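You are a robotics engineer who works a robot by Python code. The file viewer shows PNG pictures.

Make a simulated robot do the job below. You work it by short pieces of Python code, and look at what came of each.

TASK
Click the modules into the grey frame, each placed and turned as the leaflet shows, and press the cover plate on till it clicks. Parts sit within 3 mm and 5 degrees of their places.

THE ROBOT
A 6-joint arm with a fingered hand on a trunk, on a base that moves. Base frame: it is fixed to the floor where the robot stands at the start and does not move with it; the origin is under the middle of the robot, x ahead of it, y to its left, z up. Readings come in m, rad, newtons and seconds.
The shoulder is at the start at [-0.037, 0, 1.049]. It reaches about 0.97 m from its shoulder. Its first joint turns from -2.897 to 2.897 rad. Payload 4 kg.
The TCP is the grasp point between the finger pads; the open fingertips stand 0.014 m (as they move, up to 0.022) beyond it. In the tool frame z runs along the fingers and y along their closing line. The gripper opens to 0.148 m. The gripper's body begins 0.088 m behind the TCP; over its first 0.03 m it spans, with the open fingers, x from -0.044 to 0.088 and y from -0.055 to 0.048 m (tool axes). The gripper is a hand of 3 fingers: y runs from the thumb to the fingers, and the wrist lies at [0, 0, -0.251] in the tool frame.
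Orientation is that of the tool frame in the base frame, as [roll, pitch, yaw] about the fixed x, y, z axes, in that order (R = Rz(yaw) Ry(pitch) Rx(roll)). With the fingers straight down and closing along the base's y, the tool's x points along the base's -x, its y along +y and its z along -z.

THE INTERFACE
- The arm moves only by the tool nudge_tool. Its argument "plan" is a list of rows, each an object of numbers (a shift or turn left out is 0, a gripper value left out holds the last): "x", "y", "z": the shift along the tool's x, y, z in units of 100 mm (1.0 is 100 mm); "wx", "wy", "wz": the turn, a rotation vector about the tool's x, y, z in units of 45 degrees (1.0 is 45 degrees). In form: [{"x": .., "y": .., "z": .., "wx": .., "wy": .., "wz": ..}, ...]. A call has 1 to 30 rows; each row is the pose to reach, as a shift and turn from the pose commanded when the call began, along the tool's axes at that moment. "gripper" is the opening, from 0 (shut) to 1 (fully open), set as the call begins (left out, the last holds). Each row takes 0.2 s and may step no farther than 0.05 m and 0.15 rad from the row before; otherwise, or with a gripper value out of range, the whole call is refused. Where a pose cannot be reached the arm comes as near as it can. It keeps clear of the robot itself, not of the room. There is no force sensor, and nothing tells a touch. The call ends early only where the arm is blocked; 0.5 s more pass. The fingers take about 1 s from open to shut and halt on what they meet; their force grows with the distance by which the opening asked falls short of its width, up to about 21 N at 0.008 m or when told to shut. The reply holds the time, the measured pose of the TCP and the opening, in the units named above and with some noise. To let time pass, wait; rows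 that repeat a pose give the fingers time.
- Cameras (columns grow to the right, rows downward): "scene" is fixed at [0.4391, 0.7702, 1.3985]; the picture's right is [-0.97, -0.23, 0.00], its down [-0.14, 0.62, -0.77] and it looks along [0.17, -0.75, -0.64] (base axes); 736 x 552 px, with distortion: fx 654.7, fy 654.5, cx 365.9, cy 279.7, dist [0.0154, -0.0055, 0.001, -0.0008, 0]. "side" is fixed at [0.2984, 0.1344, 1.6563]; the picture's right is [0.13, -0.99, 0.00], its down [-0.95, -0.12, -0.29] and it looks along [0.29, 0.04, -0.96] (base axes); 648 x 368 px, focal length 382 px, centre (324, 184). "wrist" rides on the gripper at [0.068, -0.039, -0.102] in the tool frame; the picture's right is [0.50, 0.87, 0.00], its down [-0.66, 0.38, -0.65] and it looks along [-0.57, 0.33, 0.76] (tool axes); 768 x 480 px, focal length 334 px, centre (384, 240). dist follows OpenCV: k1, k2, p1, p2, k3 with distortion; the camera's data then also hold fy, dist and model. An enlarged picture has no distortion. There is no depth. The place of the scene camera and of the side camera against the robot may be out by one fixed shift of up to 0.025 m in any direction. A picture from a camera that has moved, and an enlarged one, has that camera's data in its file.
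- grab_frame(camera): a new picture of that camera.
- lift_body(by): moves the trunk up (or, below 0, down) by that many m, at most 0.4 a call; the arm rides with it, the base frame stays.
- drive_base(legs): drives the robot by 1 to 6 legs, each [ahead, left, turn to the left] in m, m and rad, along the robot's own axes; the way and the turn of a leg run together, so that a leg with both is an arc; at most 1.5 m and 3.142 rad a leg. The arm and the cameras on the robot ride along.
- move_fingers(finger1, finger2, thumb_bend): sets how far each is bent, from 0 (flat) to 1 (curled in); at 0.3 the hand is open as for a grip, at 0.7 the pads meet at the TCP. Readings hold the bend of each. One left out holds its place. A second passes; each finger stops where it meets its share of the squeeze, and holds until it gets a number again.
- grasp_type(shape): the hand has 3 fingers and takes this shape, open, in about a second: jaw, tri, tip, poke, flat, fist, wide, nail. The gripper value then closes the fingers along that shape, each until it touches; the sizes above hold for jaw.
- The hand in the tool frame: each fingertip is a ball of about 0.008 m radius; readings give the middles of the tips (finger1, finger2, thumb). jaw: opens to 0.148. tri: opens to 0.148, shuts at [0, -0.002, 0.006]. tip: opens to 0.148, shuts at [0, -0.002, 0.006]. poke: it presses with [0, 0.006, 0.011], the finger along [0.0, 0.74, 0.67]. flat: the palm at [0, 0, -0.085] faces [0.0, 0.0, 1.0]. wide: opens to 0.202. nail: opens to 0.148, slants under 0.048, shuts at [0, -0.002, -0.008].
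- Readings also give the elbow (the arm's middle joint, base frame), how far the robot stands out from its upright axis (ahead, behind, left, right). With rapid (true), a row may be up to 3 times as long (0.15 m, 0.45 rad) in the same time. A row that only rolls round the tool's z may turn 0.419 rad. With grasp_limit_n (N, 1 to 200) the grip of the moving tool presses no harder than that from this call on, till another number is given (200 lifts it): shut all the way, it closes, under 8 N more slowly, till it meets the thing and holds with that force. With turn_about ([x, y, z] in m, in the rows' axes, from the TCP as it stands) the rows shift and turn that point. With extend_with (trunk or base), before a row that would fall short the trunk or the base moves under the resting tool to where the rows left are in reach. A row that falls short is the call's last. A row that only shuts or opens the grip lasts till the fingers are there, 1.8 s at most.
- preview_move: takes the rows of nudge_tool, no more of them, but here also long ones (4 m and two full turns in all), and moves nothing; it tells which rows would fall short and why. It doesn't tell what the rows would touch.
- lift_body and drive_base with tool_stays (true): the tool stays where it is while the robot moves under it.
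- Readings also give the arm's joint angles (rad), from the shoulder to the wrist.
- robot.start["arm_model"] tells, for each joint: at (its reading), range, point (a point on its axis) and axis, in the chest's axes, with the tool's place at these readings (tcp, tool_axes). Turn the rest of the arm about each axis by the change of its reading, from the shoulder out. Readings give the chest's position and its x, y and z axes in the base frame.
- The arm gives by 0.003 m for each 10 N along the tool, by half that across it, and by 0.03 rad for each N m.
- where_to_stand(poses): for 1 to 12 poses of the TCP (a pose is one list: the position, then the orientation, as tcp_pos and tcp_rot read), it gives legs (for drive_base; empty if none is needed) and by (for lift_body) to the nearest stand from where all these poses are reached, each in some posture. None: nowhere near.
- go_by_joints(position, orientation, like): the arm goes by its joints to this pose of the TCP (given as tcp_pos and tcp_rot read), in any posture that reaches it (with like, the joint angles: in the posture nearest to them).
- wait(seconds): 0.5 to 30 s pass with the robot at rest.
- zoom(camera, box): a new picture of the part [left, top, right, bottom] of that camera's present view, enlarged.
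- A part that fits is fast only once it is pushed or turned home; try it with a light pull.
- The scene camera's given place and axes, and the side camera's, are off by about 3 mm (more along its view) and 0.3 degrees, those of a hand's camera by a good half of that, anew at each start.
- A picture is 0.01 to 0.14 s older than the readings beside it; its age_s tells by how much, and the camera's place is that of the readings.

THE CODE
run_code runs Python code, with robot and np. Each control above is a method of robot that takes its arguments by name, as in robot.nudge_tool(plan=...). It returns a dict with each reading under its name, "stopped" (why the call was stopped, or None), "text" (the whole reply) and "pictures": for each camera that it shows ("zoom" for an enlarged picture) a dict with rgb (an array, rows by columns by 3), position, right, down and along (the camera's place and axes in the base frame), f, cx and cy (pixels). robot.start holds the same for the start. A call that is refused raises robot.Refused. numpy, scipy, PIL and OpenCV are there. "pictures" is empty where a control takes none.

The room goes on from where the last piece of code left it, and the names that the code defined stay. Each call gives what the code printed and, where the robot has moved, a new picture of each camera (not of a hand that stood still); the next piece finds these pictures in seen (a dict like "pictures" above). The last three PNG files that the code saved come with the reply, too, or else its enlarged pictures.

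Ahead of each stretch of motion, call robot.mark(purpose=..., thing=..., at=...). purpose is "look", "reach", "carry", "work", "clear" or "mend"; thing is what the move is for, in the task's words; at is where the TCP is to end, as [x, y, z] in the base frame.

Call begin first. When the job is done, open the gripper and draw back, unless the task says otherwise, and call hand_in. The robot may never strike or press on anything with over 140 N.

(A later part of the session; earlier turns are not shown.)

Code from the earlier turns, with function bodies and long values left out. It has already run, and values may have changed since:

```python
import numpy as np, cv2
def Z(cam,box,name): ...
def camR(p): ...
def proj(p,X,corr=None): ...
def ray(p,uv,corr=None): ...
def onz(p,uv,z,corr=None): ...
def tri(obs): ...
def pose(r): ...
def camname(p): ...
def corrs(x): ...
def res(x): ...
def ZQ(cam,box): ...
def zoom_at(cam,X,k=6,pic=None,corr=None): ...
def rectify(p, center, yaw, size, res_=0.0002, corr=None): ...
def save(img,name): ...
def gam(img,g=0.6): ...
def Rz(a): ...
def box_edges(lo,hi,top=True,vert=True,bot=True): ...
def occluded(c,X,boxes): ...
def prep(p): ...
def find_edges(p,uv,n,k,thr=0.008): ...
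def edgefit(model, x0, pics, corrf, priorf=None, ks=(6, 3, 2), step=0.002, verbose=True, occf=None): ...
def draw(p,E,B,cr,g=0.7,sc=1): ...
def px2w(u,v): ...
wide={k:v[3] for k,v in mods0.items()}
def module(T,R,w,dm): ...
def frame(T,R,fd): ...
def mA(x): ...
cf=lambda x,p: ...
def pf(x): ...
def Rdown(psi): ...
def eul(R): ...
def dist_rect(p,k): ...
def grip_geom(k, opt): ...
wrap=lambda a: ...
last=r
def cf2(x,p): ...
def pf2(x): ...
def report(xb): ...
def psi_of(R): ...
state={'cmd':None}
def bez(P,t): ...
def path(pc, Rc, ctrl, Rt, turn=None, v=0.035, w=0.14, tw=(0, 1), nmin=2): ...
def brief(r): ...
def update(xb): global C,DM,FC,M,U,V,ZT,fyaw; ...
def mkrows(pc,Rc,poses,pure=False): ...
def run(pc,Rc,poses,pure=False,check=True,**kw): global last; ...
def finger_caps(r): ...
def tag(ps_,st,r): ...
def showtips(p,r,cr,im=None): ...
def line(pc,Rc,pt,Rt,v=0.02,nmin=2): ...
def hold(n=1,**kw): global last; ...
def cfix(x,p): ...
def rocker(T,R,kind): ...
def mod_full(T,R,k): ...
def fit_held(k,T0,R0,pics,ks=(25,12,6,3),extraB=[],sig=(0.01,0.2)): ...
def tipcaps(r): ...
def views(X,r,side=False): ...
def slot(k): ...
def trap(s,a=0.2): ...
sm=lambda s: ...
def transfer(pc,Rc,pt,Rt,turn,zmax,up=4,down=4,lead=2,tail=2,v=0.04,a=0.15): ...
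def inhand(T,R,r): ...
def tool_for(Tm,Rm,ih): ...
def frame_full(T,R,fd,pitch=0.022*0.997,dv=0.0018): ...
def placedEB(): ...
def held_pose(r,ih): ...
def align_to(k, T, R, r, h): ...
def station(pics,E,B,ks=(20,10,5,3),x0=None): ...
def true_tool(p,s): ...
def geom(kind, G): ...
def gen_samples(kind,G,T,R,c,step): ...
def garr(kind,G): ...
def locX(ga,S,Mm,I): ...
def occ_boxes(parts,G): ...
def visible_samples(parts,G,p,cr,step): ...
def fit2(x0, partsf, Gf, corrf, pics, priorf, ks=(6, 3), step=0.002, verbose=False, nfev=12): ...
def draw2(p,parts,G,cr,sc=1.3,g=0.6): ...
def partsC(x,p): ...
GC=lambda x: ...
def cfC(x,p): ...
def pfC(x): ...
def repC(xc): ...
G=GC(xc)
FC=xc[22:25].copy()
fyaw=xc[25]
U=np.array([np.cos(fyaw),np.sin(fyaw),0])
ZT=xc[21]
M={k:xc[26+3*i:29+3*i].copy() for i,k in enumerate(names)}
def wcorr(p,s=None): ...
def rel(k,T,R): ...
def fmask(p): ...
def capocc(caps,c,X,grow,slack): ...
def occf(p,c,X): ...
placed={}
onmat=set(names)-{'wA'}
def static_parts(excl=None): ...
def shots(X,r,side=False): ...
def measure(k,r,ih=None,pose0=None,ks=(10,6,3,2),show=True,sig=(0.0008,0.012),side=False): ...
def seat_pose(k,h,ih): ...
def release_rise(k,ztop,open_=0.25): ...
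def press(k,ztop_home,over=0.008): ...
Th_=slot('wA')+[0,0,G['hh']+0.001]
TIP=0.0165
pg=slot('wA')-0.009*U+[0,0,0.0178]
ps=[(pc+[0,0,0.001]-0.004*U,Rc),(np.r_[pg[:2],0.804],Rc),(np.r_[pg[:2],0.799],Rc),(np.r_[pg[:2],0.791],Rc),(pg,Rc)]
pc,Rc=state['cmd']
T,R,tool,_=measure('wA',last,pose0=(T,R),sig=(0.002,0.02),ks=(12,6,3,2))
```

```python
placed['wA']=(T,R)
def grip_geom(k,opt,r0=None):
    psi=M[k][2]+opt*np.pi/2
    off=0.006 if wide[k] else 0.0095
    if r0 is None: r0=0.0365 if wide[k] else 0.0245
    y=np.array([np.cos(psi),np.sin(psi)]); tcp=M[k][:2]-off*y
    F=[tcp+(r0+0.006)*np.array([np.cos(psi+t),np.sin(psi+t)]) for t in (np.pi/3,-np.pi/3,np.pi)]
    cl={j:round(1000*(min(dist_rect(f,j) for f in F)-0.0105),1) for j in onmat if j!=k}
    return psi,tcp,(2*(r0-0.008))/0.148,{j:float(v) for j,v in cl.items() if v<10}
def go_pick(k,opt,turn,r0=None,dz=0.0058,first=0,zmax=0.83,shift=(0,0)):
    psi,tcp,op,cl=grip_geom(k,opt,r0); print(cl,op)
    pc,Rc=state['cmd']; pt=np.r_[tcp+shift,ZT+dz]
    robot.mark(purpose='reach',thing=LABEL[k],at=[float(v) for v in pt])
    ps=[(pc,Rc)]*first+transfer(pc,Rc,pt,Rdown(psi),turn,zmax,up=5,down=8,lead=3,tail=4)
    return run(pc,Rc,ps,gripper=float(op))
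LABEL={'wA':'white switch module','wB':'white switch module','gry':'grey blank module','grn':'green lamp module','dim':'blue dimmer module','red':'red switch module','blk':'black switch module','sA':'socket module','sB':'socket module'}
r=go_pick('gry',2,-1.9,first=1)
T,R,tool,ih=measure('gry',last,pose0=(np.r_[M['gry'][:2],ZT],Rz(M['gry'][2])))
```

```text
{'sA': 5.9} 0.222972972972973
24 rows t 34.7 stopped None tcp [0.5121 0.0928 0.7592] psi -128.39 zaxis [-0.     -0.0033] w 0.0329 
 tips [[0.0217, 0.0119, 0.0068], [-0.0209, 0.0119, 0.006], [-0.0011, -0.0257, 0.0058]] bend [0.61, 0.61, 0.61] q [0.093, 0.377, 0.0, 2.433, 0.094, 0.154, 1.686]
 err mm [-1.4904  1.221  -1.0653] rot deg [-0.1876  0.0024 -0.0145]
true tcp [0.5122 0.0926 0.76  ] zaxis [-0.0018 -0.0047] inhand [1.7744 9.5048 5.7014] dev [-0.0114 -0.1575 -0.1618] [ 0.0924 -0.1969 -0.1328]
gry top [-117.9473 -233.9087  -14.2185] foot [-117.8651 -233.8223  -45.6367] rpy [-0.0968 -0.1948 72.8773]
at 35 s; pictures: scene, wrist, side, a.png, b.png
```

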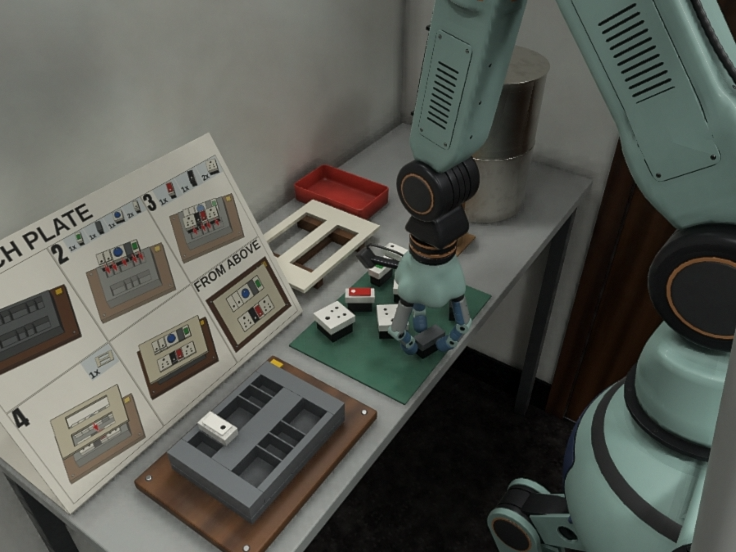

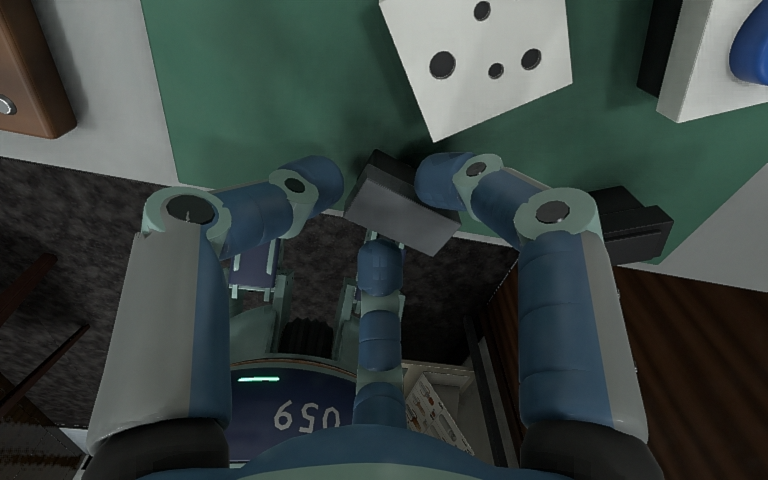

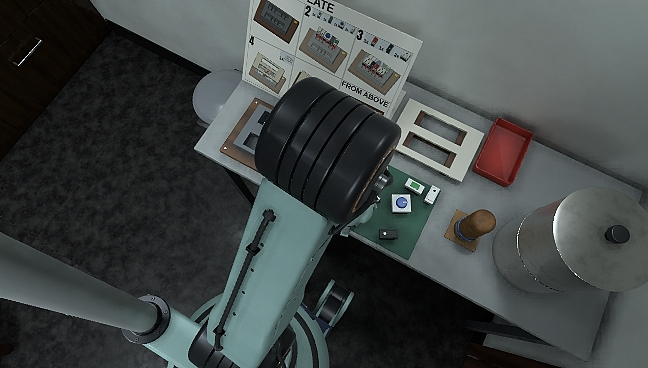

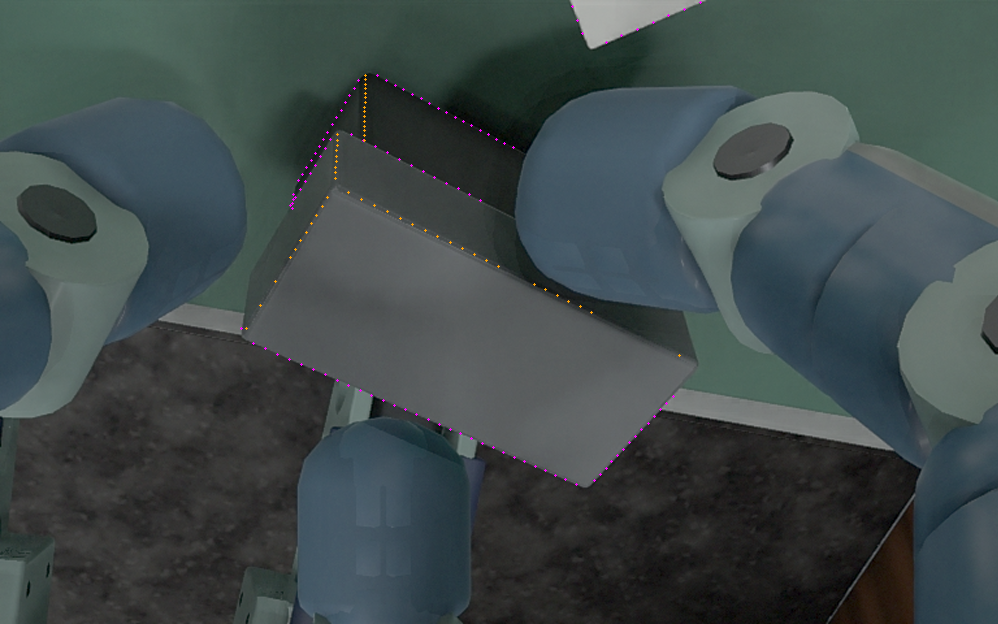

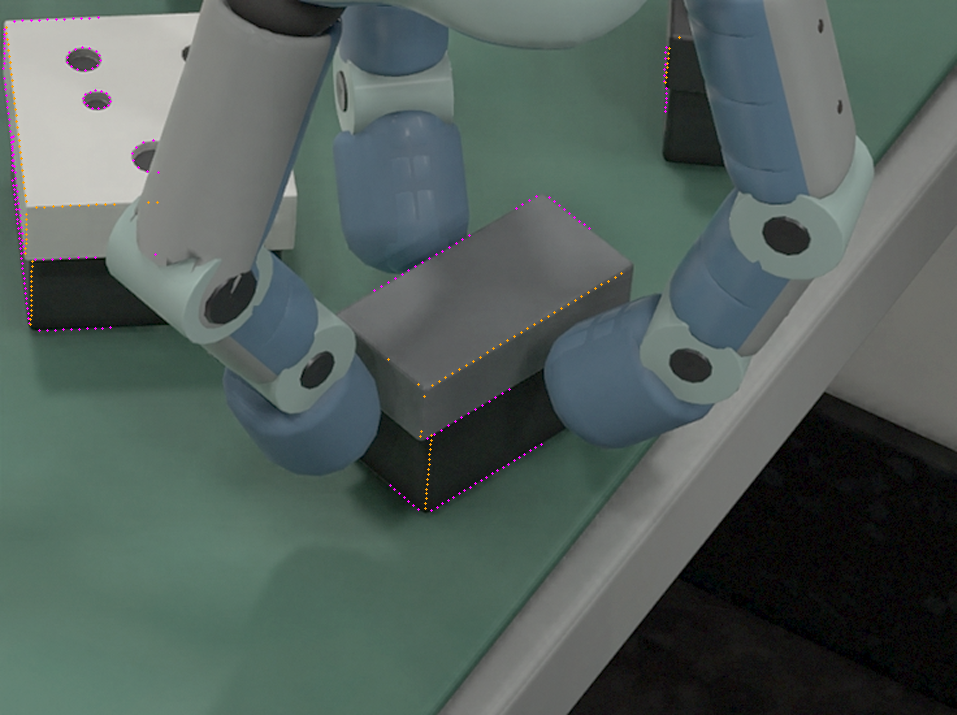

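```python
M['gry'][2]+=np.pi; R=R@Rz(np.pi)
psi,tcp,op,cl=grip_geom('gry',0)
r=run(*tool,[(np.r_[tcp,ZT+0.0058],Rdown(psi))])
r=hold(gripper=0.0,grasp_limit_n=8)
T,R,tool,ih=measure('gry',last,pose0=(T+0.002*tool[1][:,1],R),sig=(0.004,0.04),ks=(24,14,8,4,2))
```

```text
1 rows t 35.4 stopped None tcp [0.5124 0.0928 0.7617] psi -128.50 zaxis [-0.     -0.0033] w 0.0329 
 tips [[0.0217, 0.0119, 0.0068], [-0.0209, 0.0119, 0.006], [-0.0011, -0.0257, 0.0058]] bend [0.61, 0.61, 0.61] q [0.094, 0.375, 0.0, 2.428, 0.093, 0.159, 1.688]
 err mm [-1.1904  1.221   1.4347] rot deg [-0.1876  0.0026 -0.1291]
t 36.6 stopped None tcp [0.5123 0.0928 0.7616] psi -128.50 zaxis [-0.     -0.0033] w 0.0223 
 tips [[0.0162, 0.0083, 0.0057], [-0.016, 0.0082, 0.0051], [-0.0005, -0.0178, 0.0047]] bend [0.65, 0.65, 0.64] q [0.094, 0.375, 0.0, 2.428, 0.093, 0.159, 1.688]
true tcp [0.5136 0.0918 0.7609] zaxis [ 0.0003 -0.0051] inhand [ 0.1345 10.625   5.648 ] dev [0.6317 0.9269 0.9552] [ 0.2594 -0.2544  0.2413]
gry top [-118.2824 -234.7277  -13.2537] foot [-118.1229 -234.4574  -44.6705] rpy [   0.1352    0.5561 -106.8812]
at 37 s; pictures: scene, wrist, side, a.png, b.png
```

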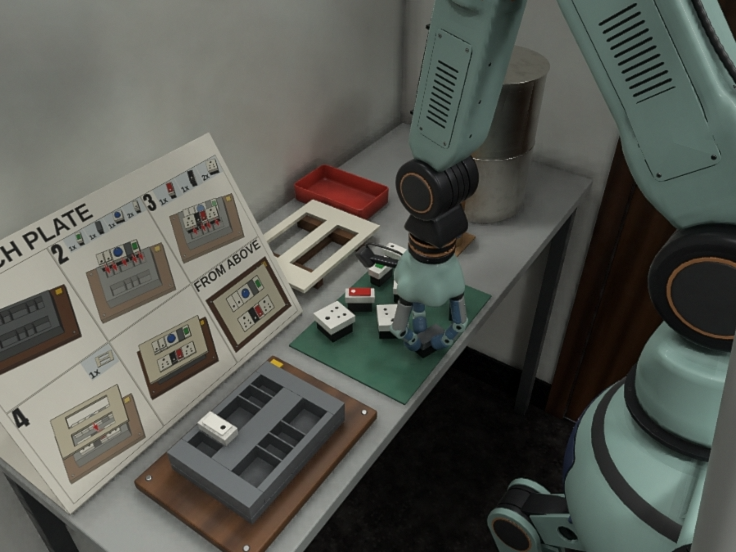

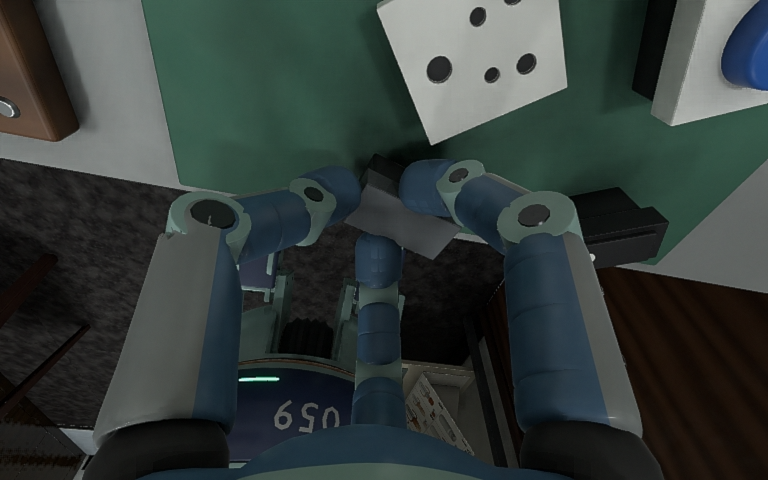

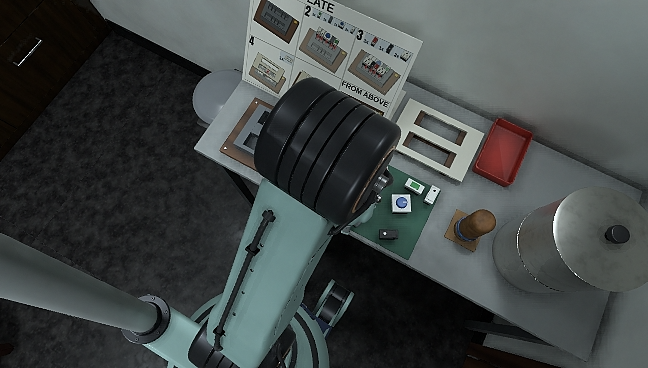

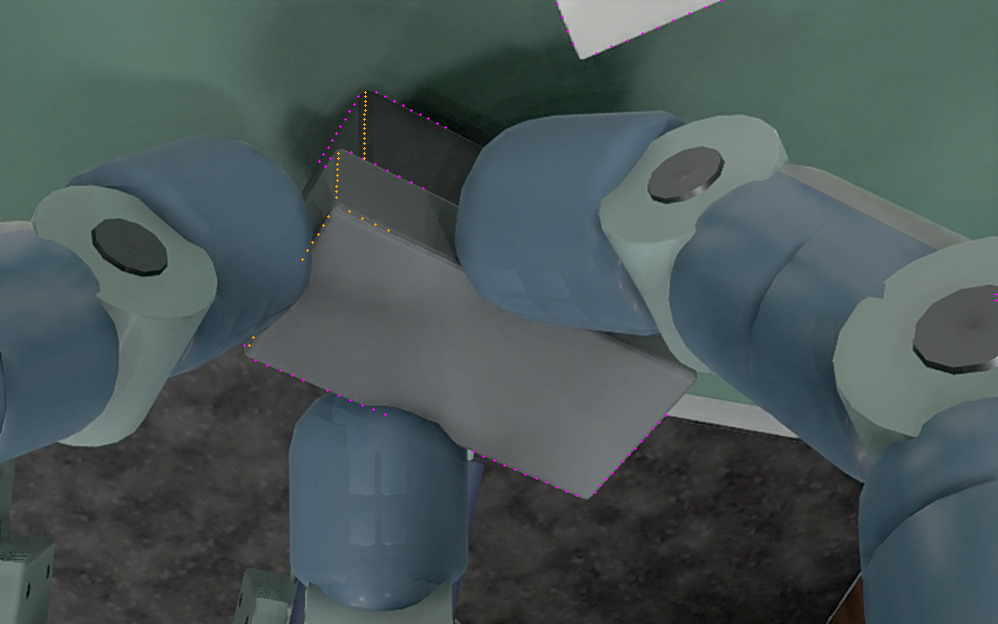

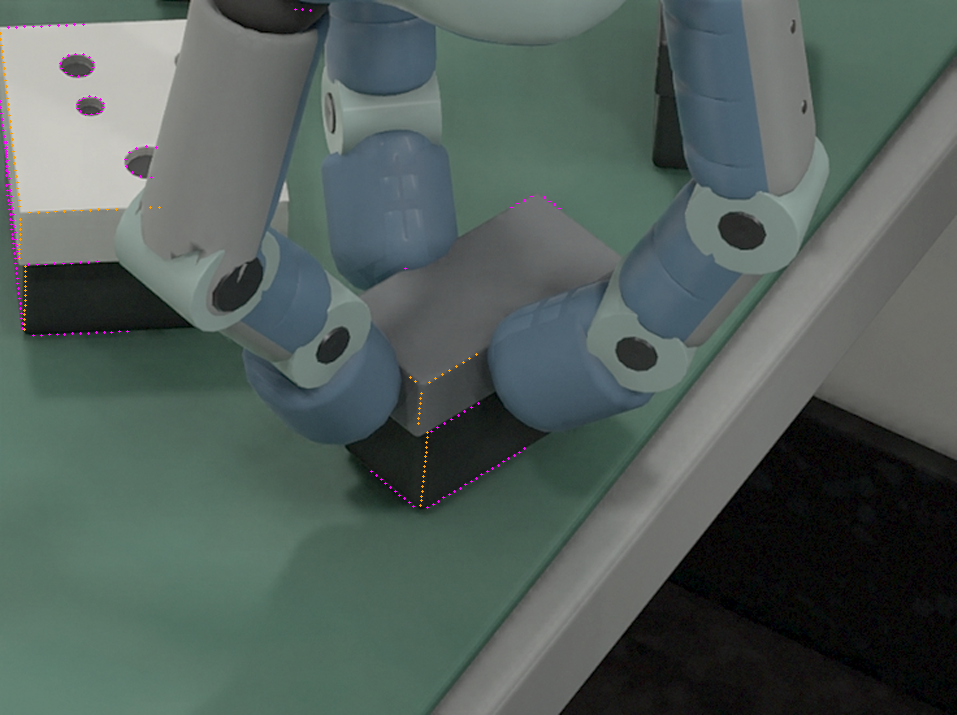

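```python
def carry(k,tool,ih,turn,h=0.003,zmax=0.845):
    onmat.discard(k)
    pt,Rt=seat_pose(k,h,ih)
    robot.mark(purpose='carry',thing=LABEL[k],at=[float(v) for v in pt-[0,0,h+0.01]])
    ps=transfer(*tool,pt,Rt,turn,zmax,up=6,down=7,lead=3,tail=4)
    return run(*tool,ps)
r=carry('gry',tool,ih,1.9)
T,R,tool,ih=measure('gry',last,ih,sig=(0.001,0.015),ks=(14,8,4,2))
```

```text
23 rows t 41.5 stopped None tcp [0.6915 0.2611 0.8108] psi -21.36 zaxis [ 0.0163 -0.001 ] w 0.0213 
 tips [[0.0161, 0.009, 0.0057], [-0.0158, 0.0091, 0.0059], [0.0005, -0.0166, 0.0052]] bend [0.64, 0.65, 0.64] q [-0.435, 0.45, 0.0, 1.965, -0.147, 0.55, 0.553]
 err mm [-1.2916 -1.4771  2.3564] rot deg [ 0.1665 -0.1896  0.2025]
true tcp [0.6933 0.2616 0.8103] zaxis [0.0175 0.001 ] inhand [ 0.0223 11.9456  6.4422] dev [ 1.2329 -0.6017 -0.8394] [ 1.0106  1.5735 -0.1015]
gry top [ 2.2043 -0.6977 35.5216] foot [ 1.2816 -0.2965  4.1193] rpy [0.7353 1.6814 0.1277]
at 42 s; pictures: scene, wrist, side, a.png, b.png
```

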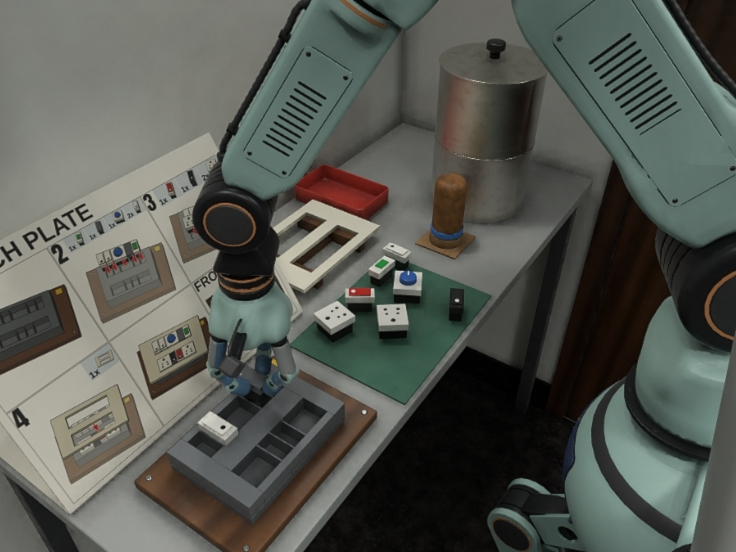

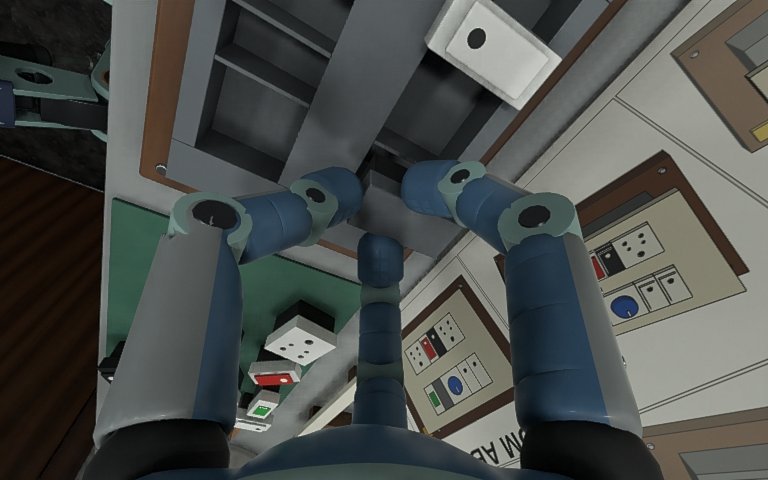

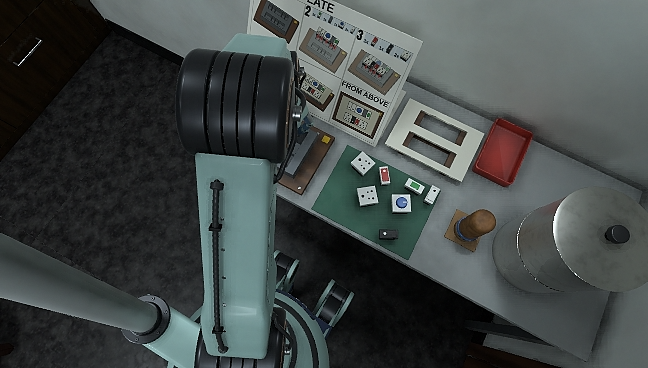

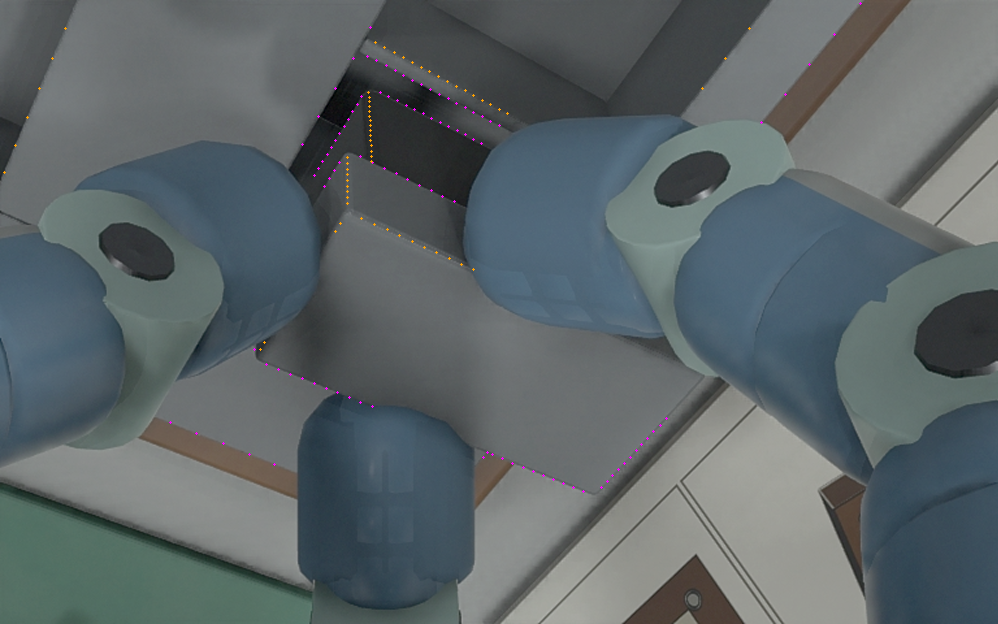

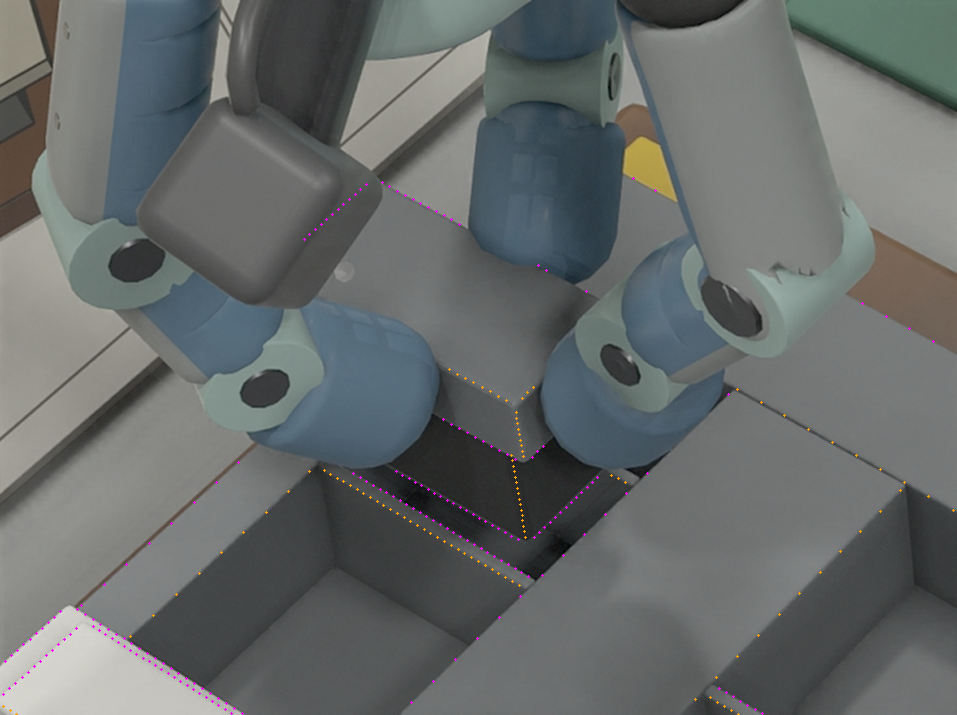

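```python
def enter(k,tool,ih,h=-0.0025):
    p1,Rt=seat_pose(k,0.002,ih); pt,_=seat_pose(k,h,ih)
    p1[2]=min(p1[2]+0.001,tool[0][2])
    p2=p1.copy(); p2[2]=seat_pose(k,0.0012,ih)[0][2]
    return run(*tool,[(p1,Rt),(p2,Rt),((p2+pt)/2,Rt),(pt,Rt)])
r=enter('gry',tool,ih)
T,R,tool,ih=measure('gry',last,ih,sig=(0.001,0.015),ks=(14,8,4,2))
```

```text
4 rows t 42.8 stopped None tcp [0.6911 0.264  0.8031] psi -21.86 zaxis [ 0.0404 -0.0216] w 0.0213 
 tips [[0.0161, 0.009, 0.0057], [-0.0158, 0.0091, 0.0059], [0.0001, -0.0168, 0.0048]] bend [0.64, 0.65, 0.64] q [-0.449, 0.454, 0.0, 1.991, -0.213, 0.504, 0.637]
 err mm [-0.3214  0.7428 -0.2355] rot deg [ 0.0218 -0.028  -0.4155]
true tcp [0.6916 0.263  0.8038] zaxis [ 0.0423 -0.0211] inhand [ 1.3158 10.9588  4.2231] dev [-0.5358  1.5956  2.1057] [0.0458 0.4588 0.3024]
gry top [-0.8     1.0693 31.5968] foot [-0.9983  1.0567  0.179 ] rpy [-0.0234  0.3616 -0.0824]
at 43 s; pictures: scene, wrist, side, a.png, b.png
```

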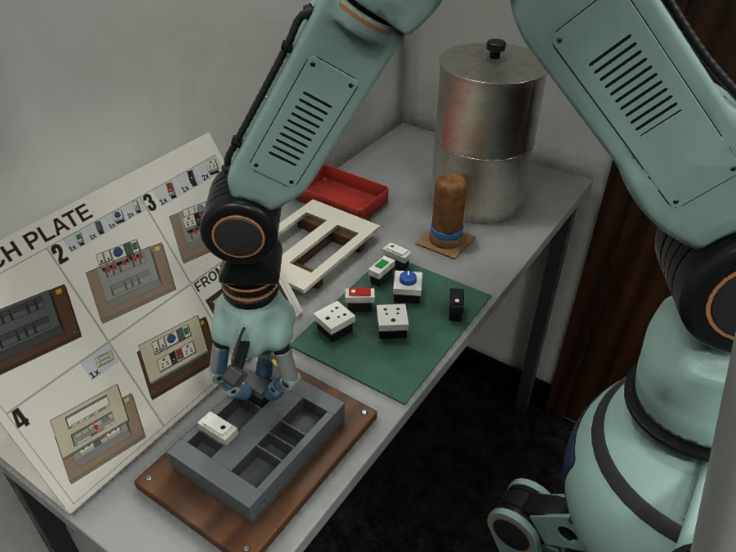

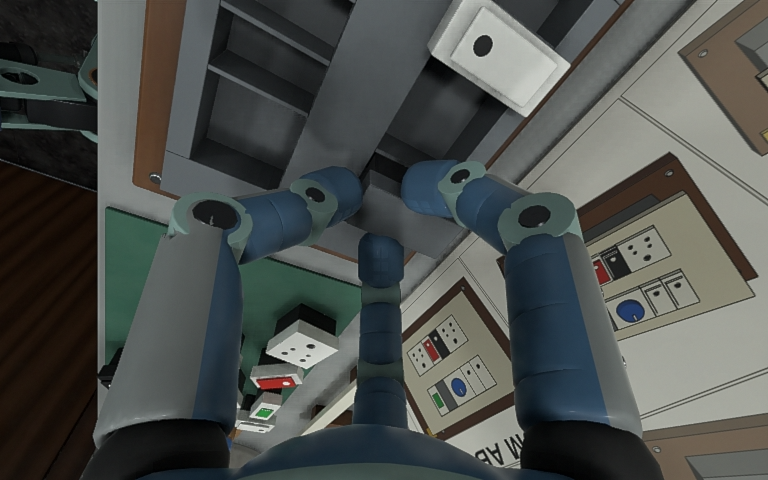

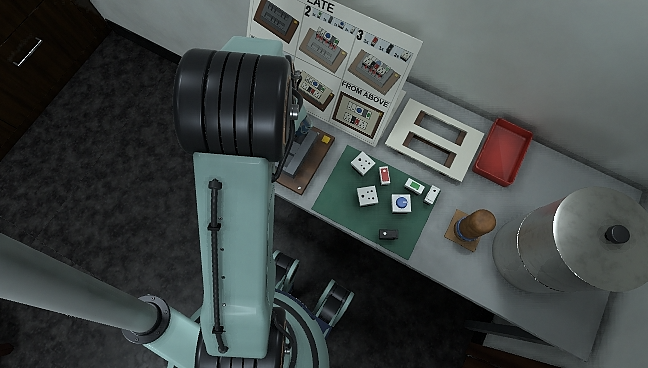

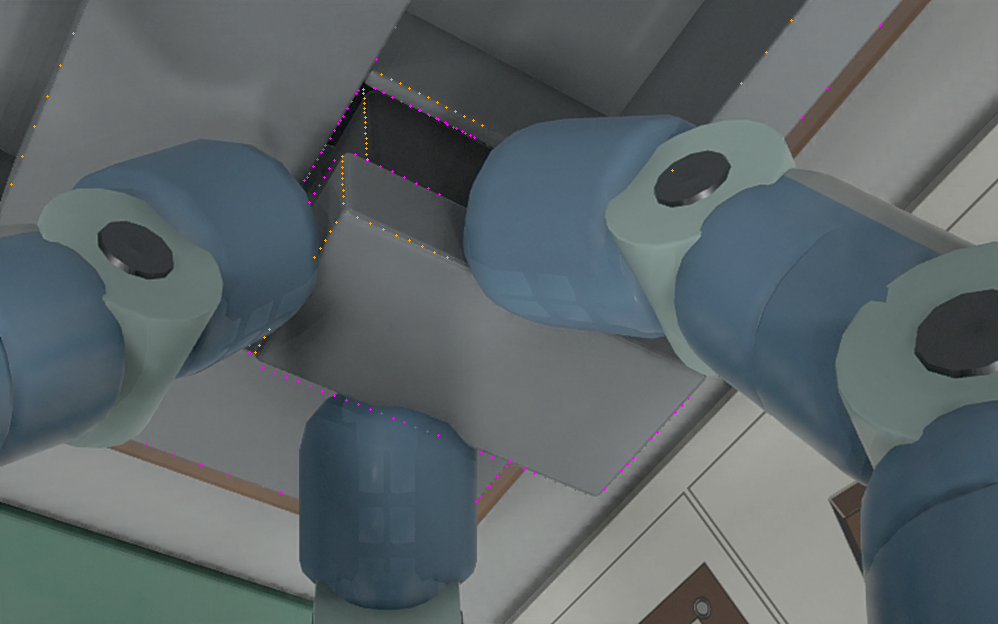

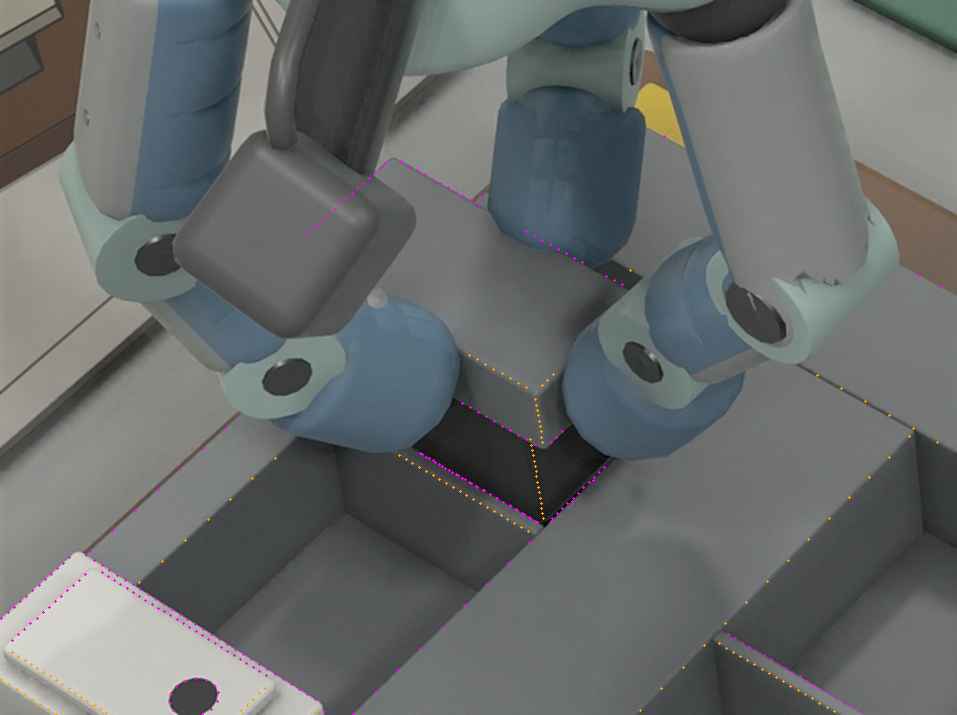

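```python
ihp=(np.array([0.0223,11.9456,6.4422])/1000,ih[1])
T,R,tool,ih=measure('gry',last,ihp,sig=(0.0002,0.005),ks=(4,3,2))
```

```text
true tcp [0.6916 0.263  0.8038] zaxis [ 0.0415 -0.0209] inhand [ 0.2787 11.8607  6.0023] dev [0.0251 0.2548 0.3805] [-0.2471 -1.095   0.1376]
gry top [ 0.2091  0.0163 29.8665] foot [ 0.6107  0.0995 -1.5493] rpy [ 0.1509 -0.7326  0.0612]
at 43 s; pictures: a.png, b.png
```

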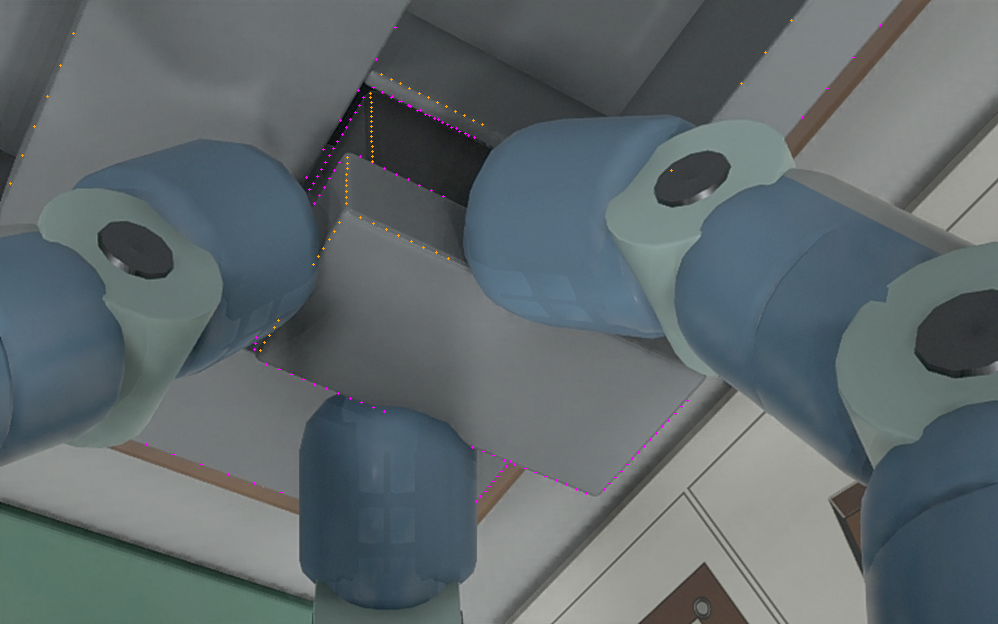

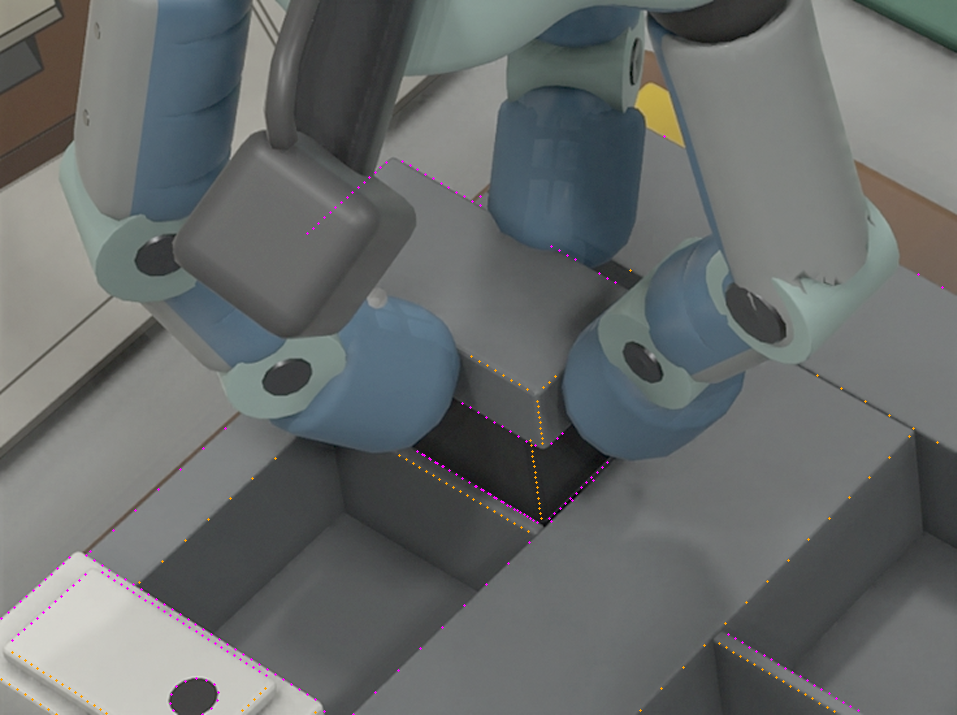

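```python
FEAT={'wA':0.0031,'wB':0.0031,'red':0.0031,'blk':0.0031,'gry':0,'grn':0.0016,'dim':0.009,'sA':0,'sB':0}
def lower(dz,n=3):
    pc,Rc=state['cmd']; return run(pc,Rc,[(pc-[0,0,dz*(i+1)/n],Rc) for i in range(n)])
def release_rise(k,open_=0.24,ztop=None):
    pc,Rc=state['cmd']; Rt=Rdown(psi_of(Rc))
    if ztop is None: ztop=FC[2]+0.019+FEAT[k]
    pt=np.r_[slot(k)[:2],max(ztop+TIP+0.005,pc[2]+0.003)]
    robot.mark(purpose='work',thing=LABEL[k],at=[float(v) for v in slot(k)+[0,0,G['hh']+FEAT[k]+TIP]])
    dz=pt[2]-pc[2]
    ps=[(pc,Rc),(pc+[0,0,0.2*dz],Rc),(np.r_[pc[:2]+0.1*(pt[:2]-pc[:2]),pc[2]+0.7*dz],Rt),(np.r_[pc[:2]+0.6*(pt[:2]-pc[:2]),pt[2]],Rt),(pt,Rt)]
    return run(pc,Rc,ps,gripper=open_)
def press(k,over=0.008,wait=1):
    pc,Rc=state['cmd']; zt=FC[2]+G['hh']+FEAT[k]+TIP-over
    zs=[pc[2]-0.0005*(i+1) for i in range(wait)]; zs+=list(np.linspace(zs[-1],zt,6)[1:])
    return run(pc,Rc,[(np.r_[pc[:2],z],Rc) for z in zs],gripper=0.0,grasp_limit_n=200)
def at_slot(k,h): return slot(k)+[0,0,h],Rz(fyaw)
r=lower(0.0095)
r=release_rise('gry')
T,R,tool,_=measure('gry',last,pose0=at_slot('gry',0.0183),sig=(0.002,0.03),ks=(14,8,4,2))
```

```text
3 rows t 43.6 stopped None tcp [0.6909 0.265  0.7953] psi -21.74 zaxis [ 0.0397 -0.0234] w 0.0213 
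 tips [[0.0161, 0.009, 0.0057], [-0.0158, 0.0091, 0.0059], [0.0001, -0.0168, 0.0048]] bend [0.64, 0.65, 0.64] q [-0.449, 0.473, 0.0, 1.99, -0.222, 0.489, 0.644]
 err mm [-0.5214  1.7428  1.4645] rot deg [-0.0847  0.0142 -0.3009]
5 rows t 45.7 stopped None tcp [0.6991 0.2574 0.8093] psi -21.88 zaxis [0.0039 0.0027] w 0.0349 
 tips [[0.0231, 0.0126, 0.0057], [-0.0218, 0.0128, 0.0069], [0.0003, -0.0265, 0.0061]] bend [0.6, 0.6, 0.61] q [-0.424, 0.471, 0.0, 1.923, -0.129, 0.585, 0.536]
 err mm [-3.6951 -1.3751  0.2779] rot deg [ 0.1582 -0.2227 -0.4302]
true tcp [0.7019 0.2579 0.8096] zaxis [0.0034 0.0037] inhand [ 1.3316  0.3794 19.5337] dev [-0.022   0.3012  3.2296] [-0.9638 -0.5911 -0.1041]
gry top [-0.1303  0.2725 21.5296] foot [ 0.3639 -0.1019 -9.8827] rpy [-0.6812 -0.9024 -0.0987]
at 46 s; pictures: scene, wrist, side, a.png, b.png
```

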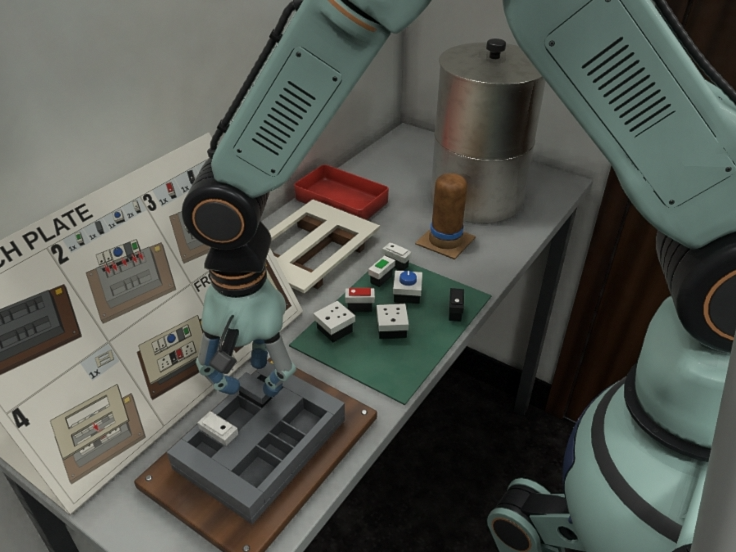

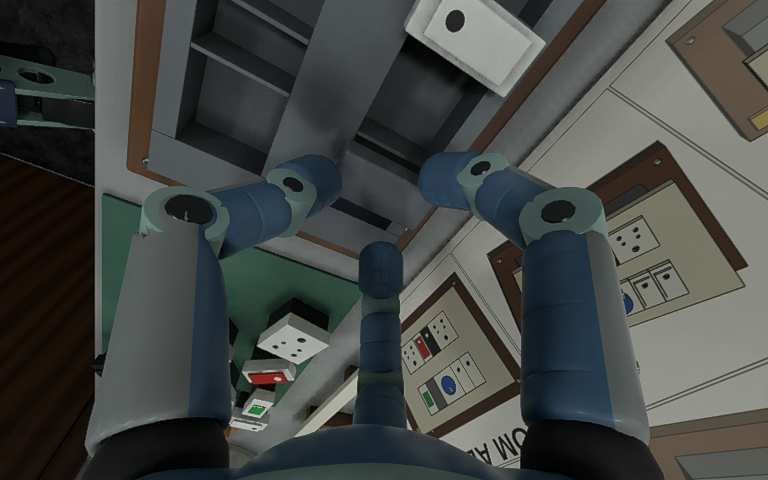

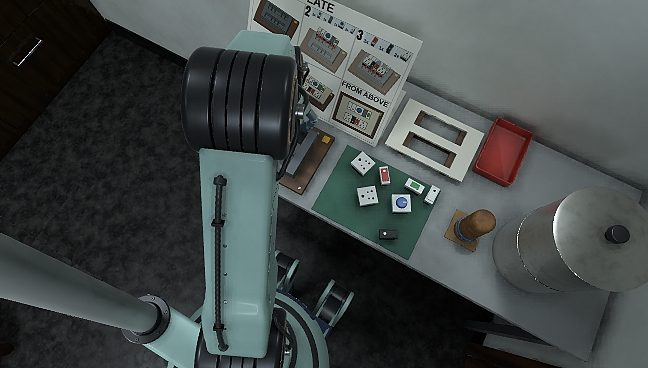

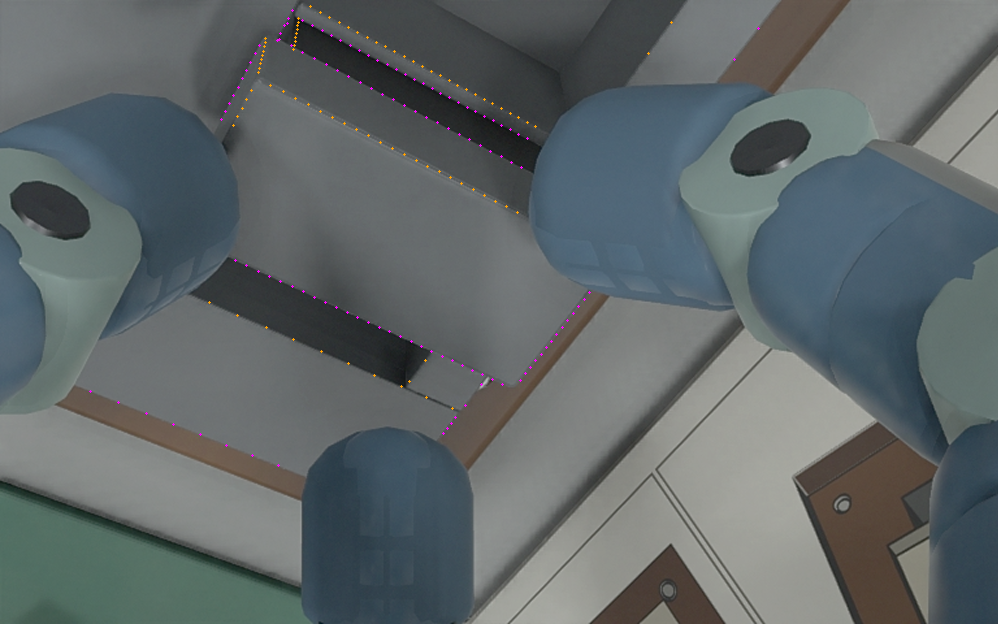

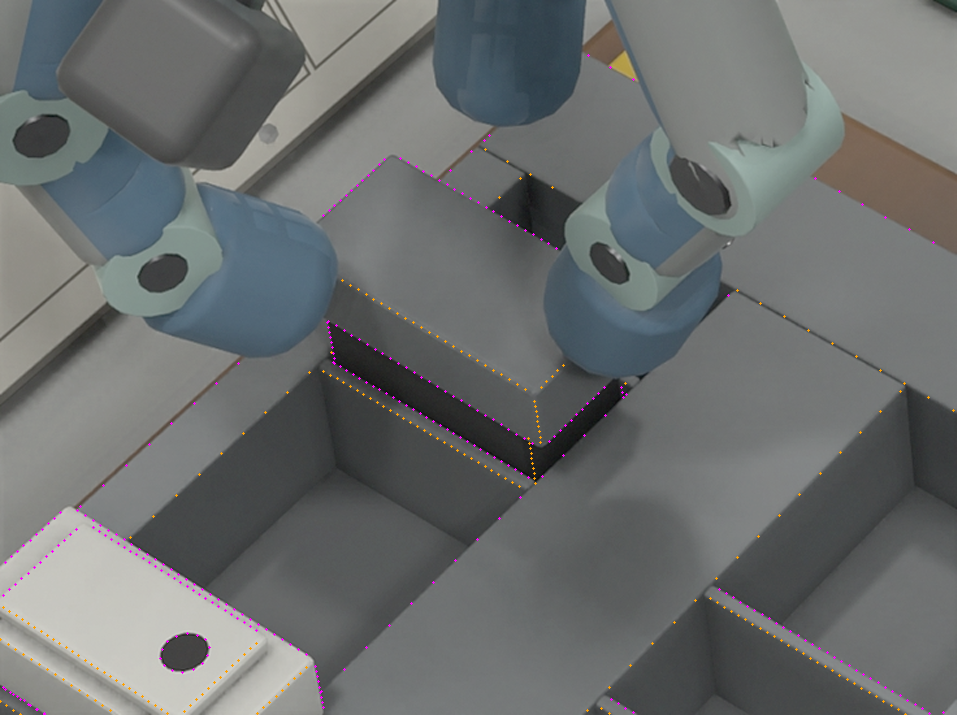

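```python
state['cmd']=tool
r=press('gry',wait=2)
T,R,tool,_=measure('gry',last,pose0=at_slot('gry',G['hh']),sig=(0.001,0.015),ks=(10,6,3,2))
```

```text
7 rows t 48.4 stopped None tcp [0.7006 0.2578 0.7977] psi -21.93 zaxis [0.0069 0.0048] w 0.0 
 tips [[0.0046, 0.0031, 0.0063], [-0.0044, 0.0035, 0.006], [-0.0002, -0.0066, 0.0053]] bend [0.71, 0.71, 0.7] q [-0.421, 0.501, 0.0, 1.918, -0.134, 0.557, 0.539]
 err mm [-1.2589 -0.1106  8.9144] rot deg [ 0.0634 -0.2011 -0.0377]
true tcp [0.703  0.2579 0.7971] zaxis [0.0087 0.0038] inhand [ 0.8817 -0.2519 16.5436] dev [0.3943 0.1233 0.2884] [-1.3816  0.0462 -0.1906]
gry top [ 0.3222  0.2586 12.0519] foot [  0.5736  -0.4565 -19.3573] rpy [-1.3026 -0.4629 -0.1853]
at 48 s; pictures: scene, wrist, side, a.png, b.png
```

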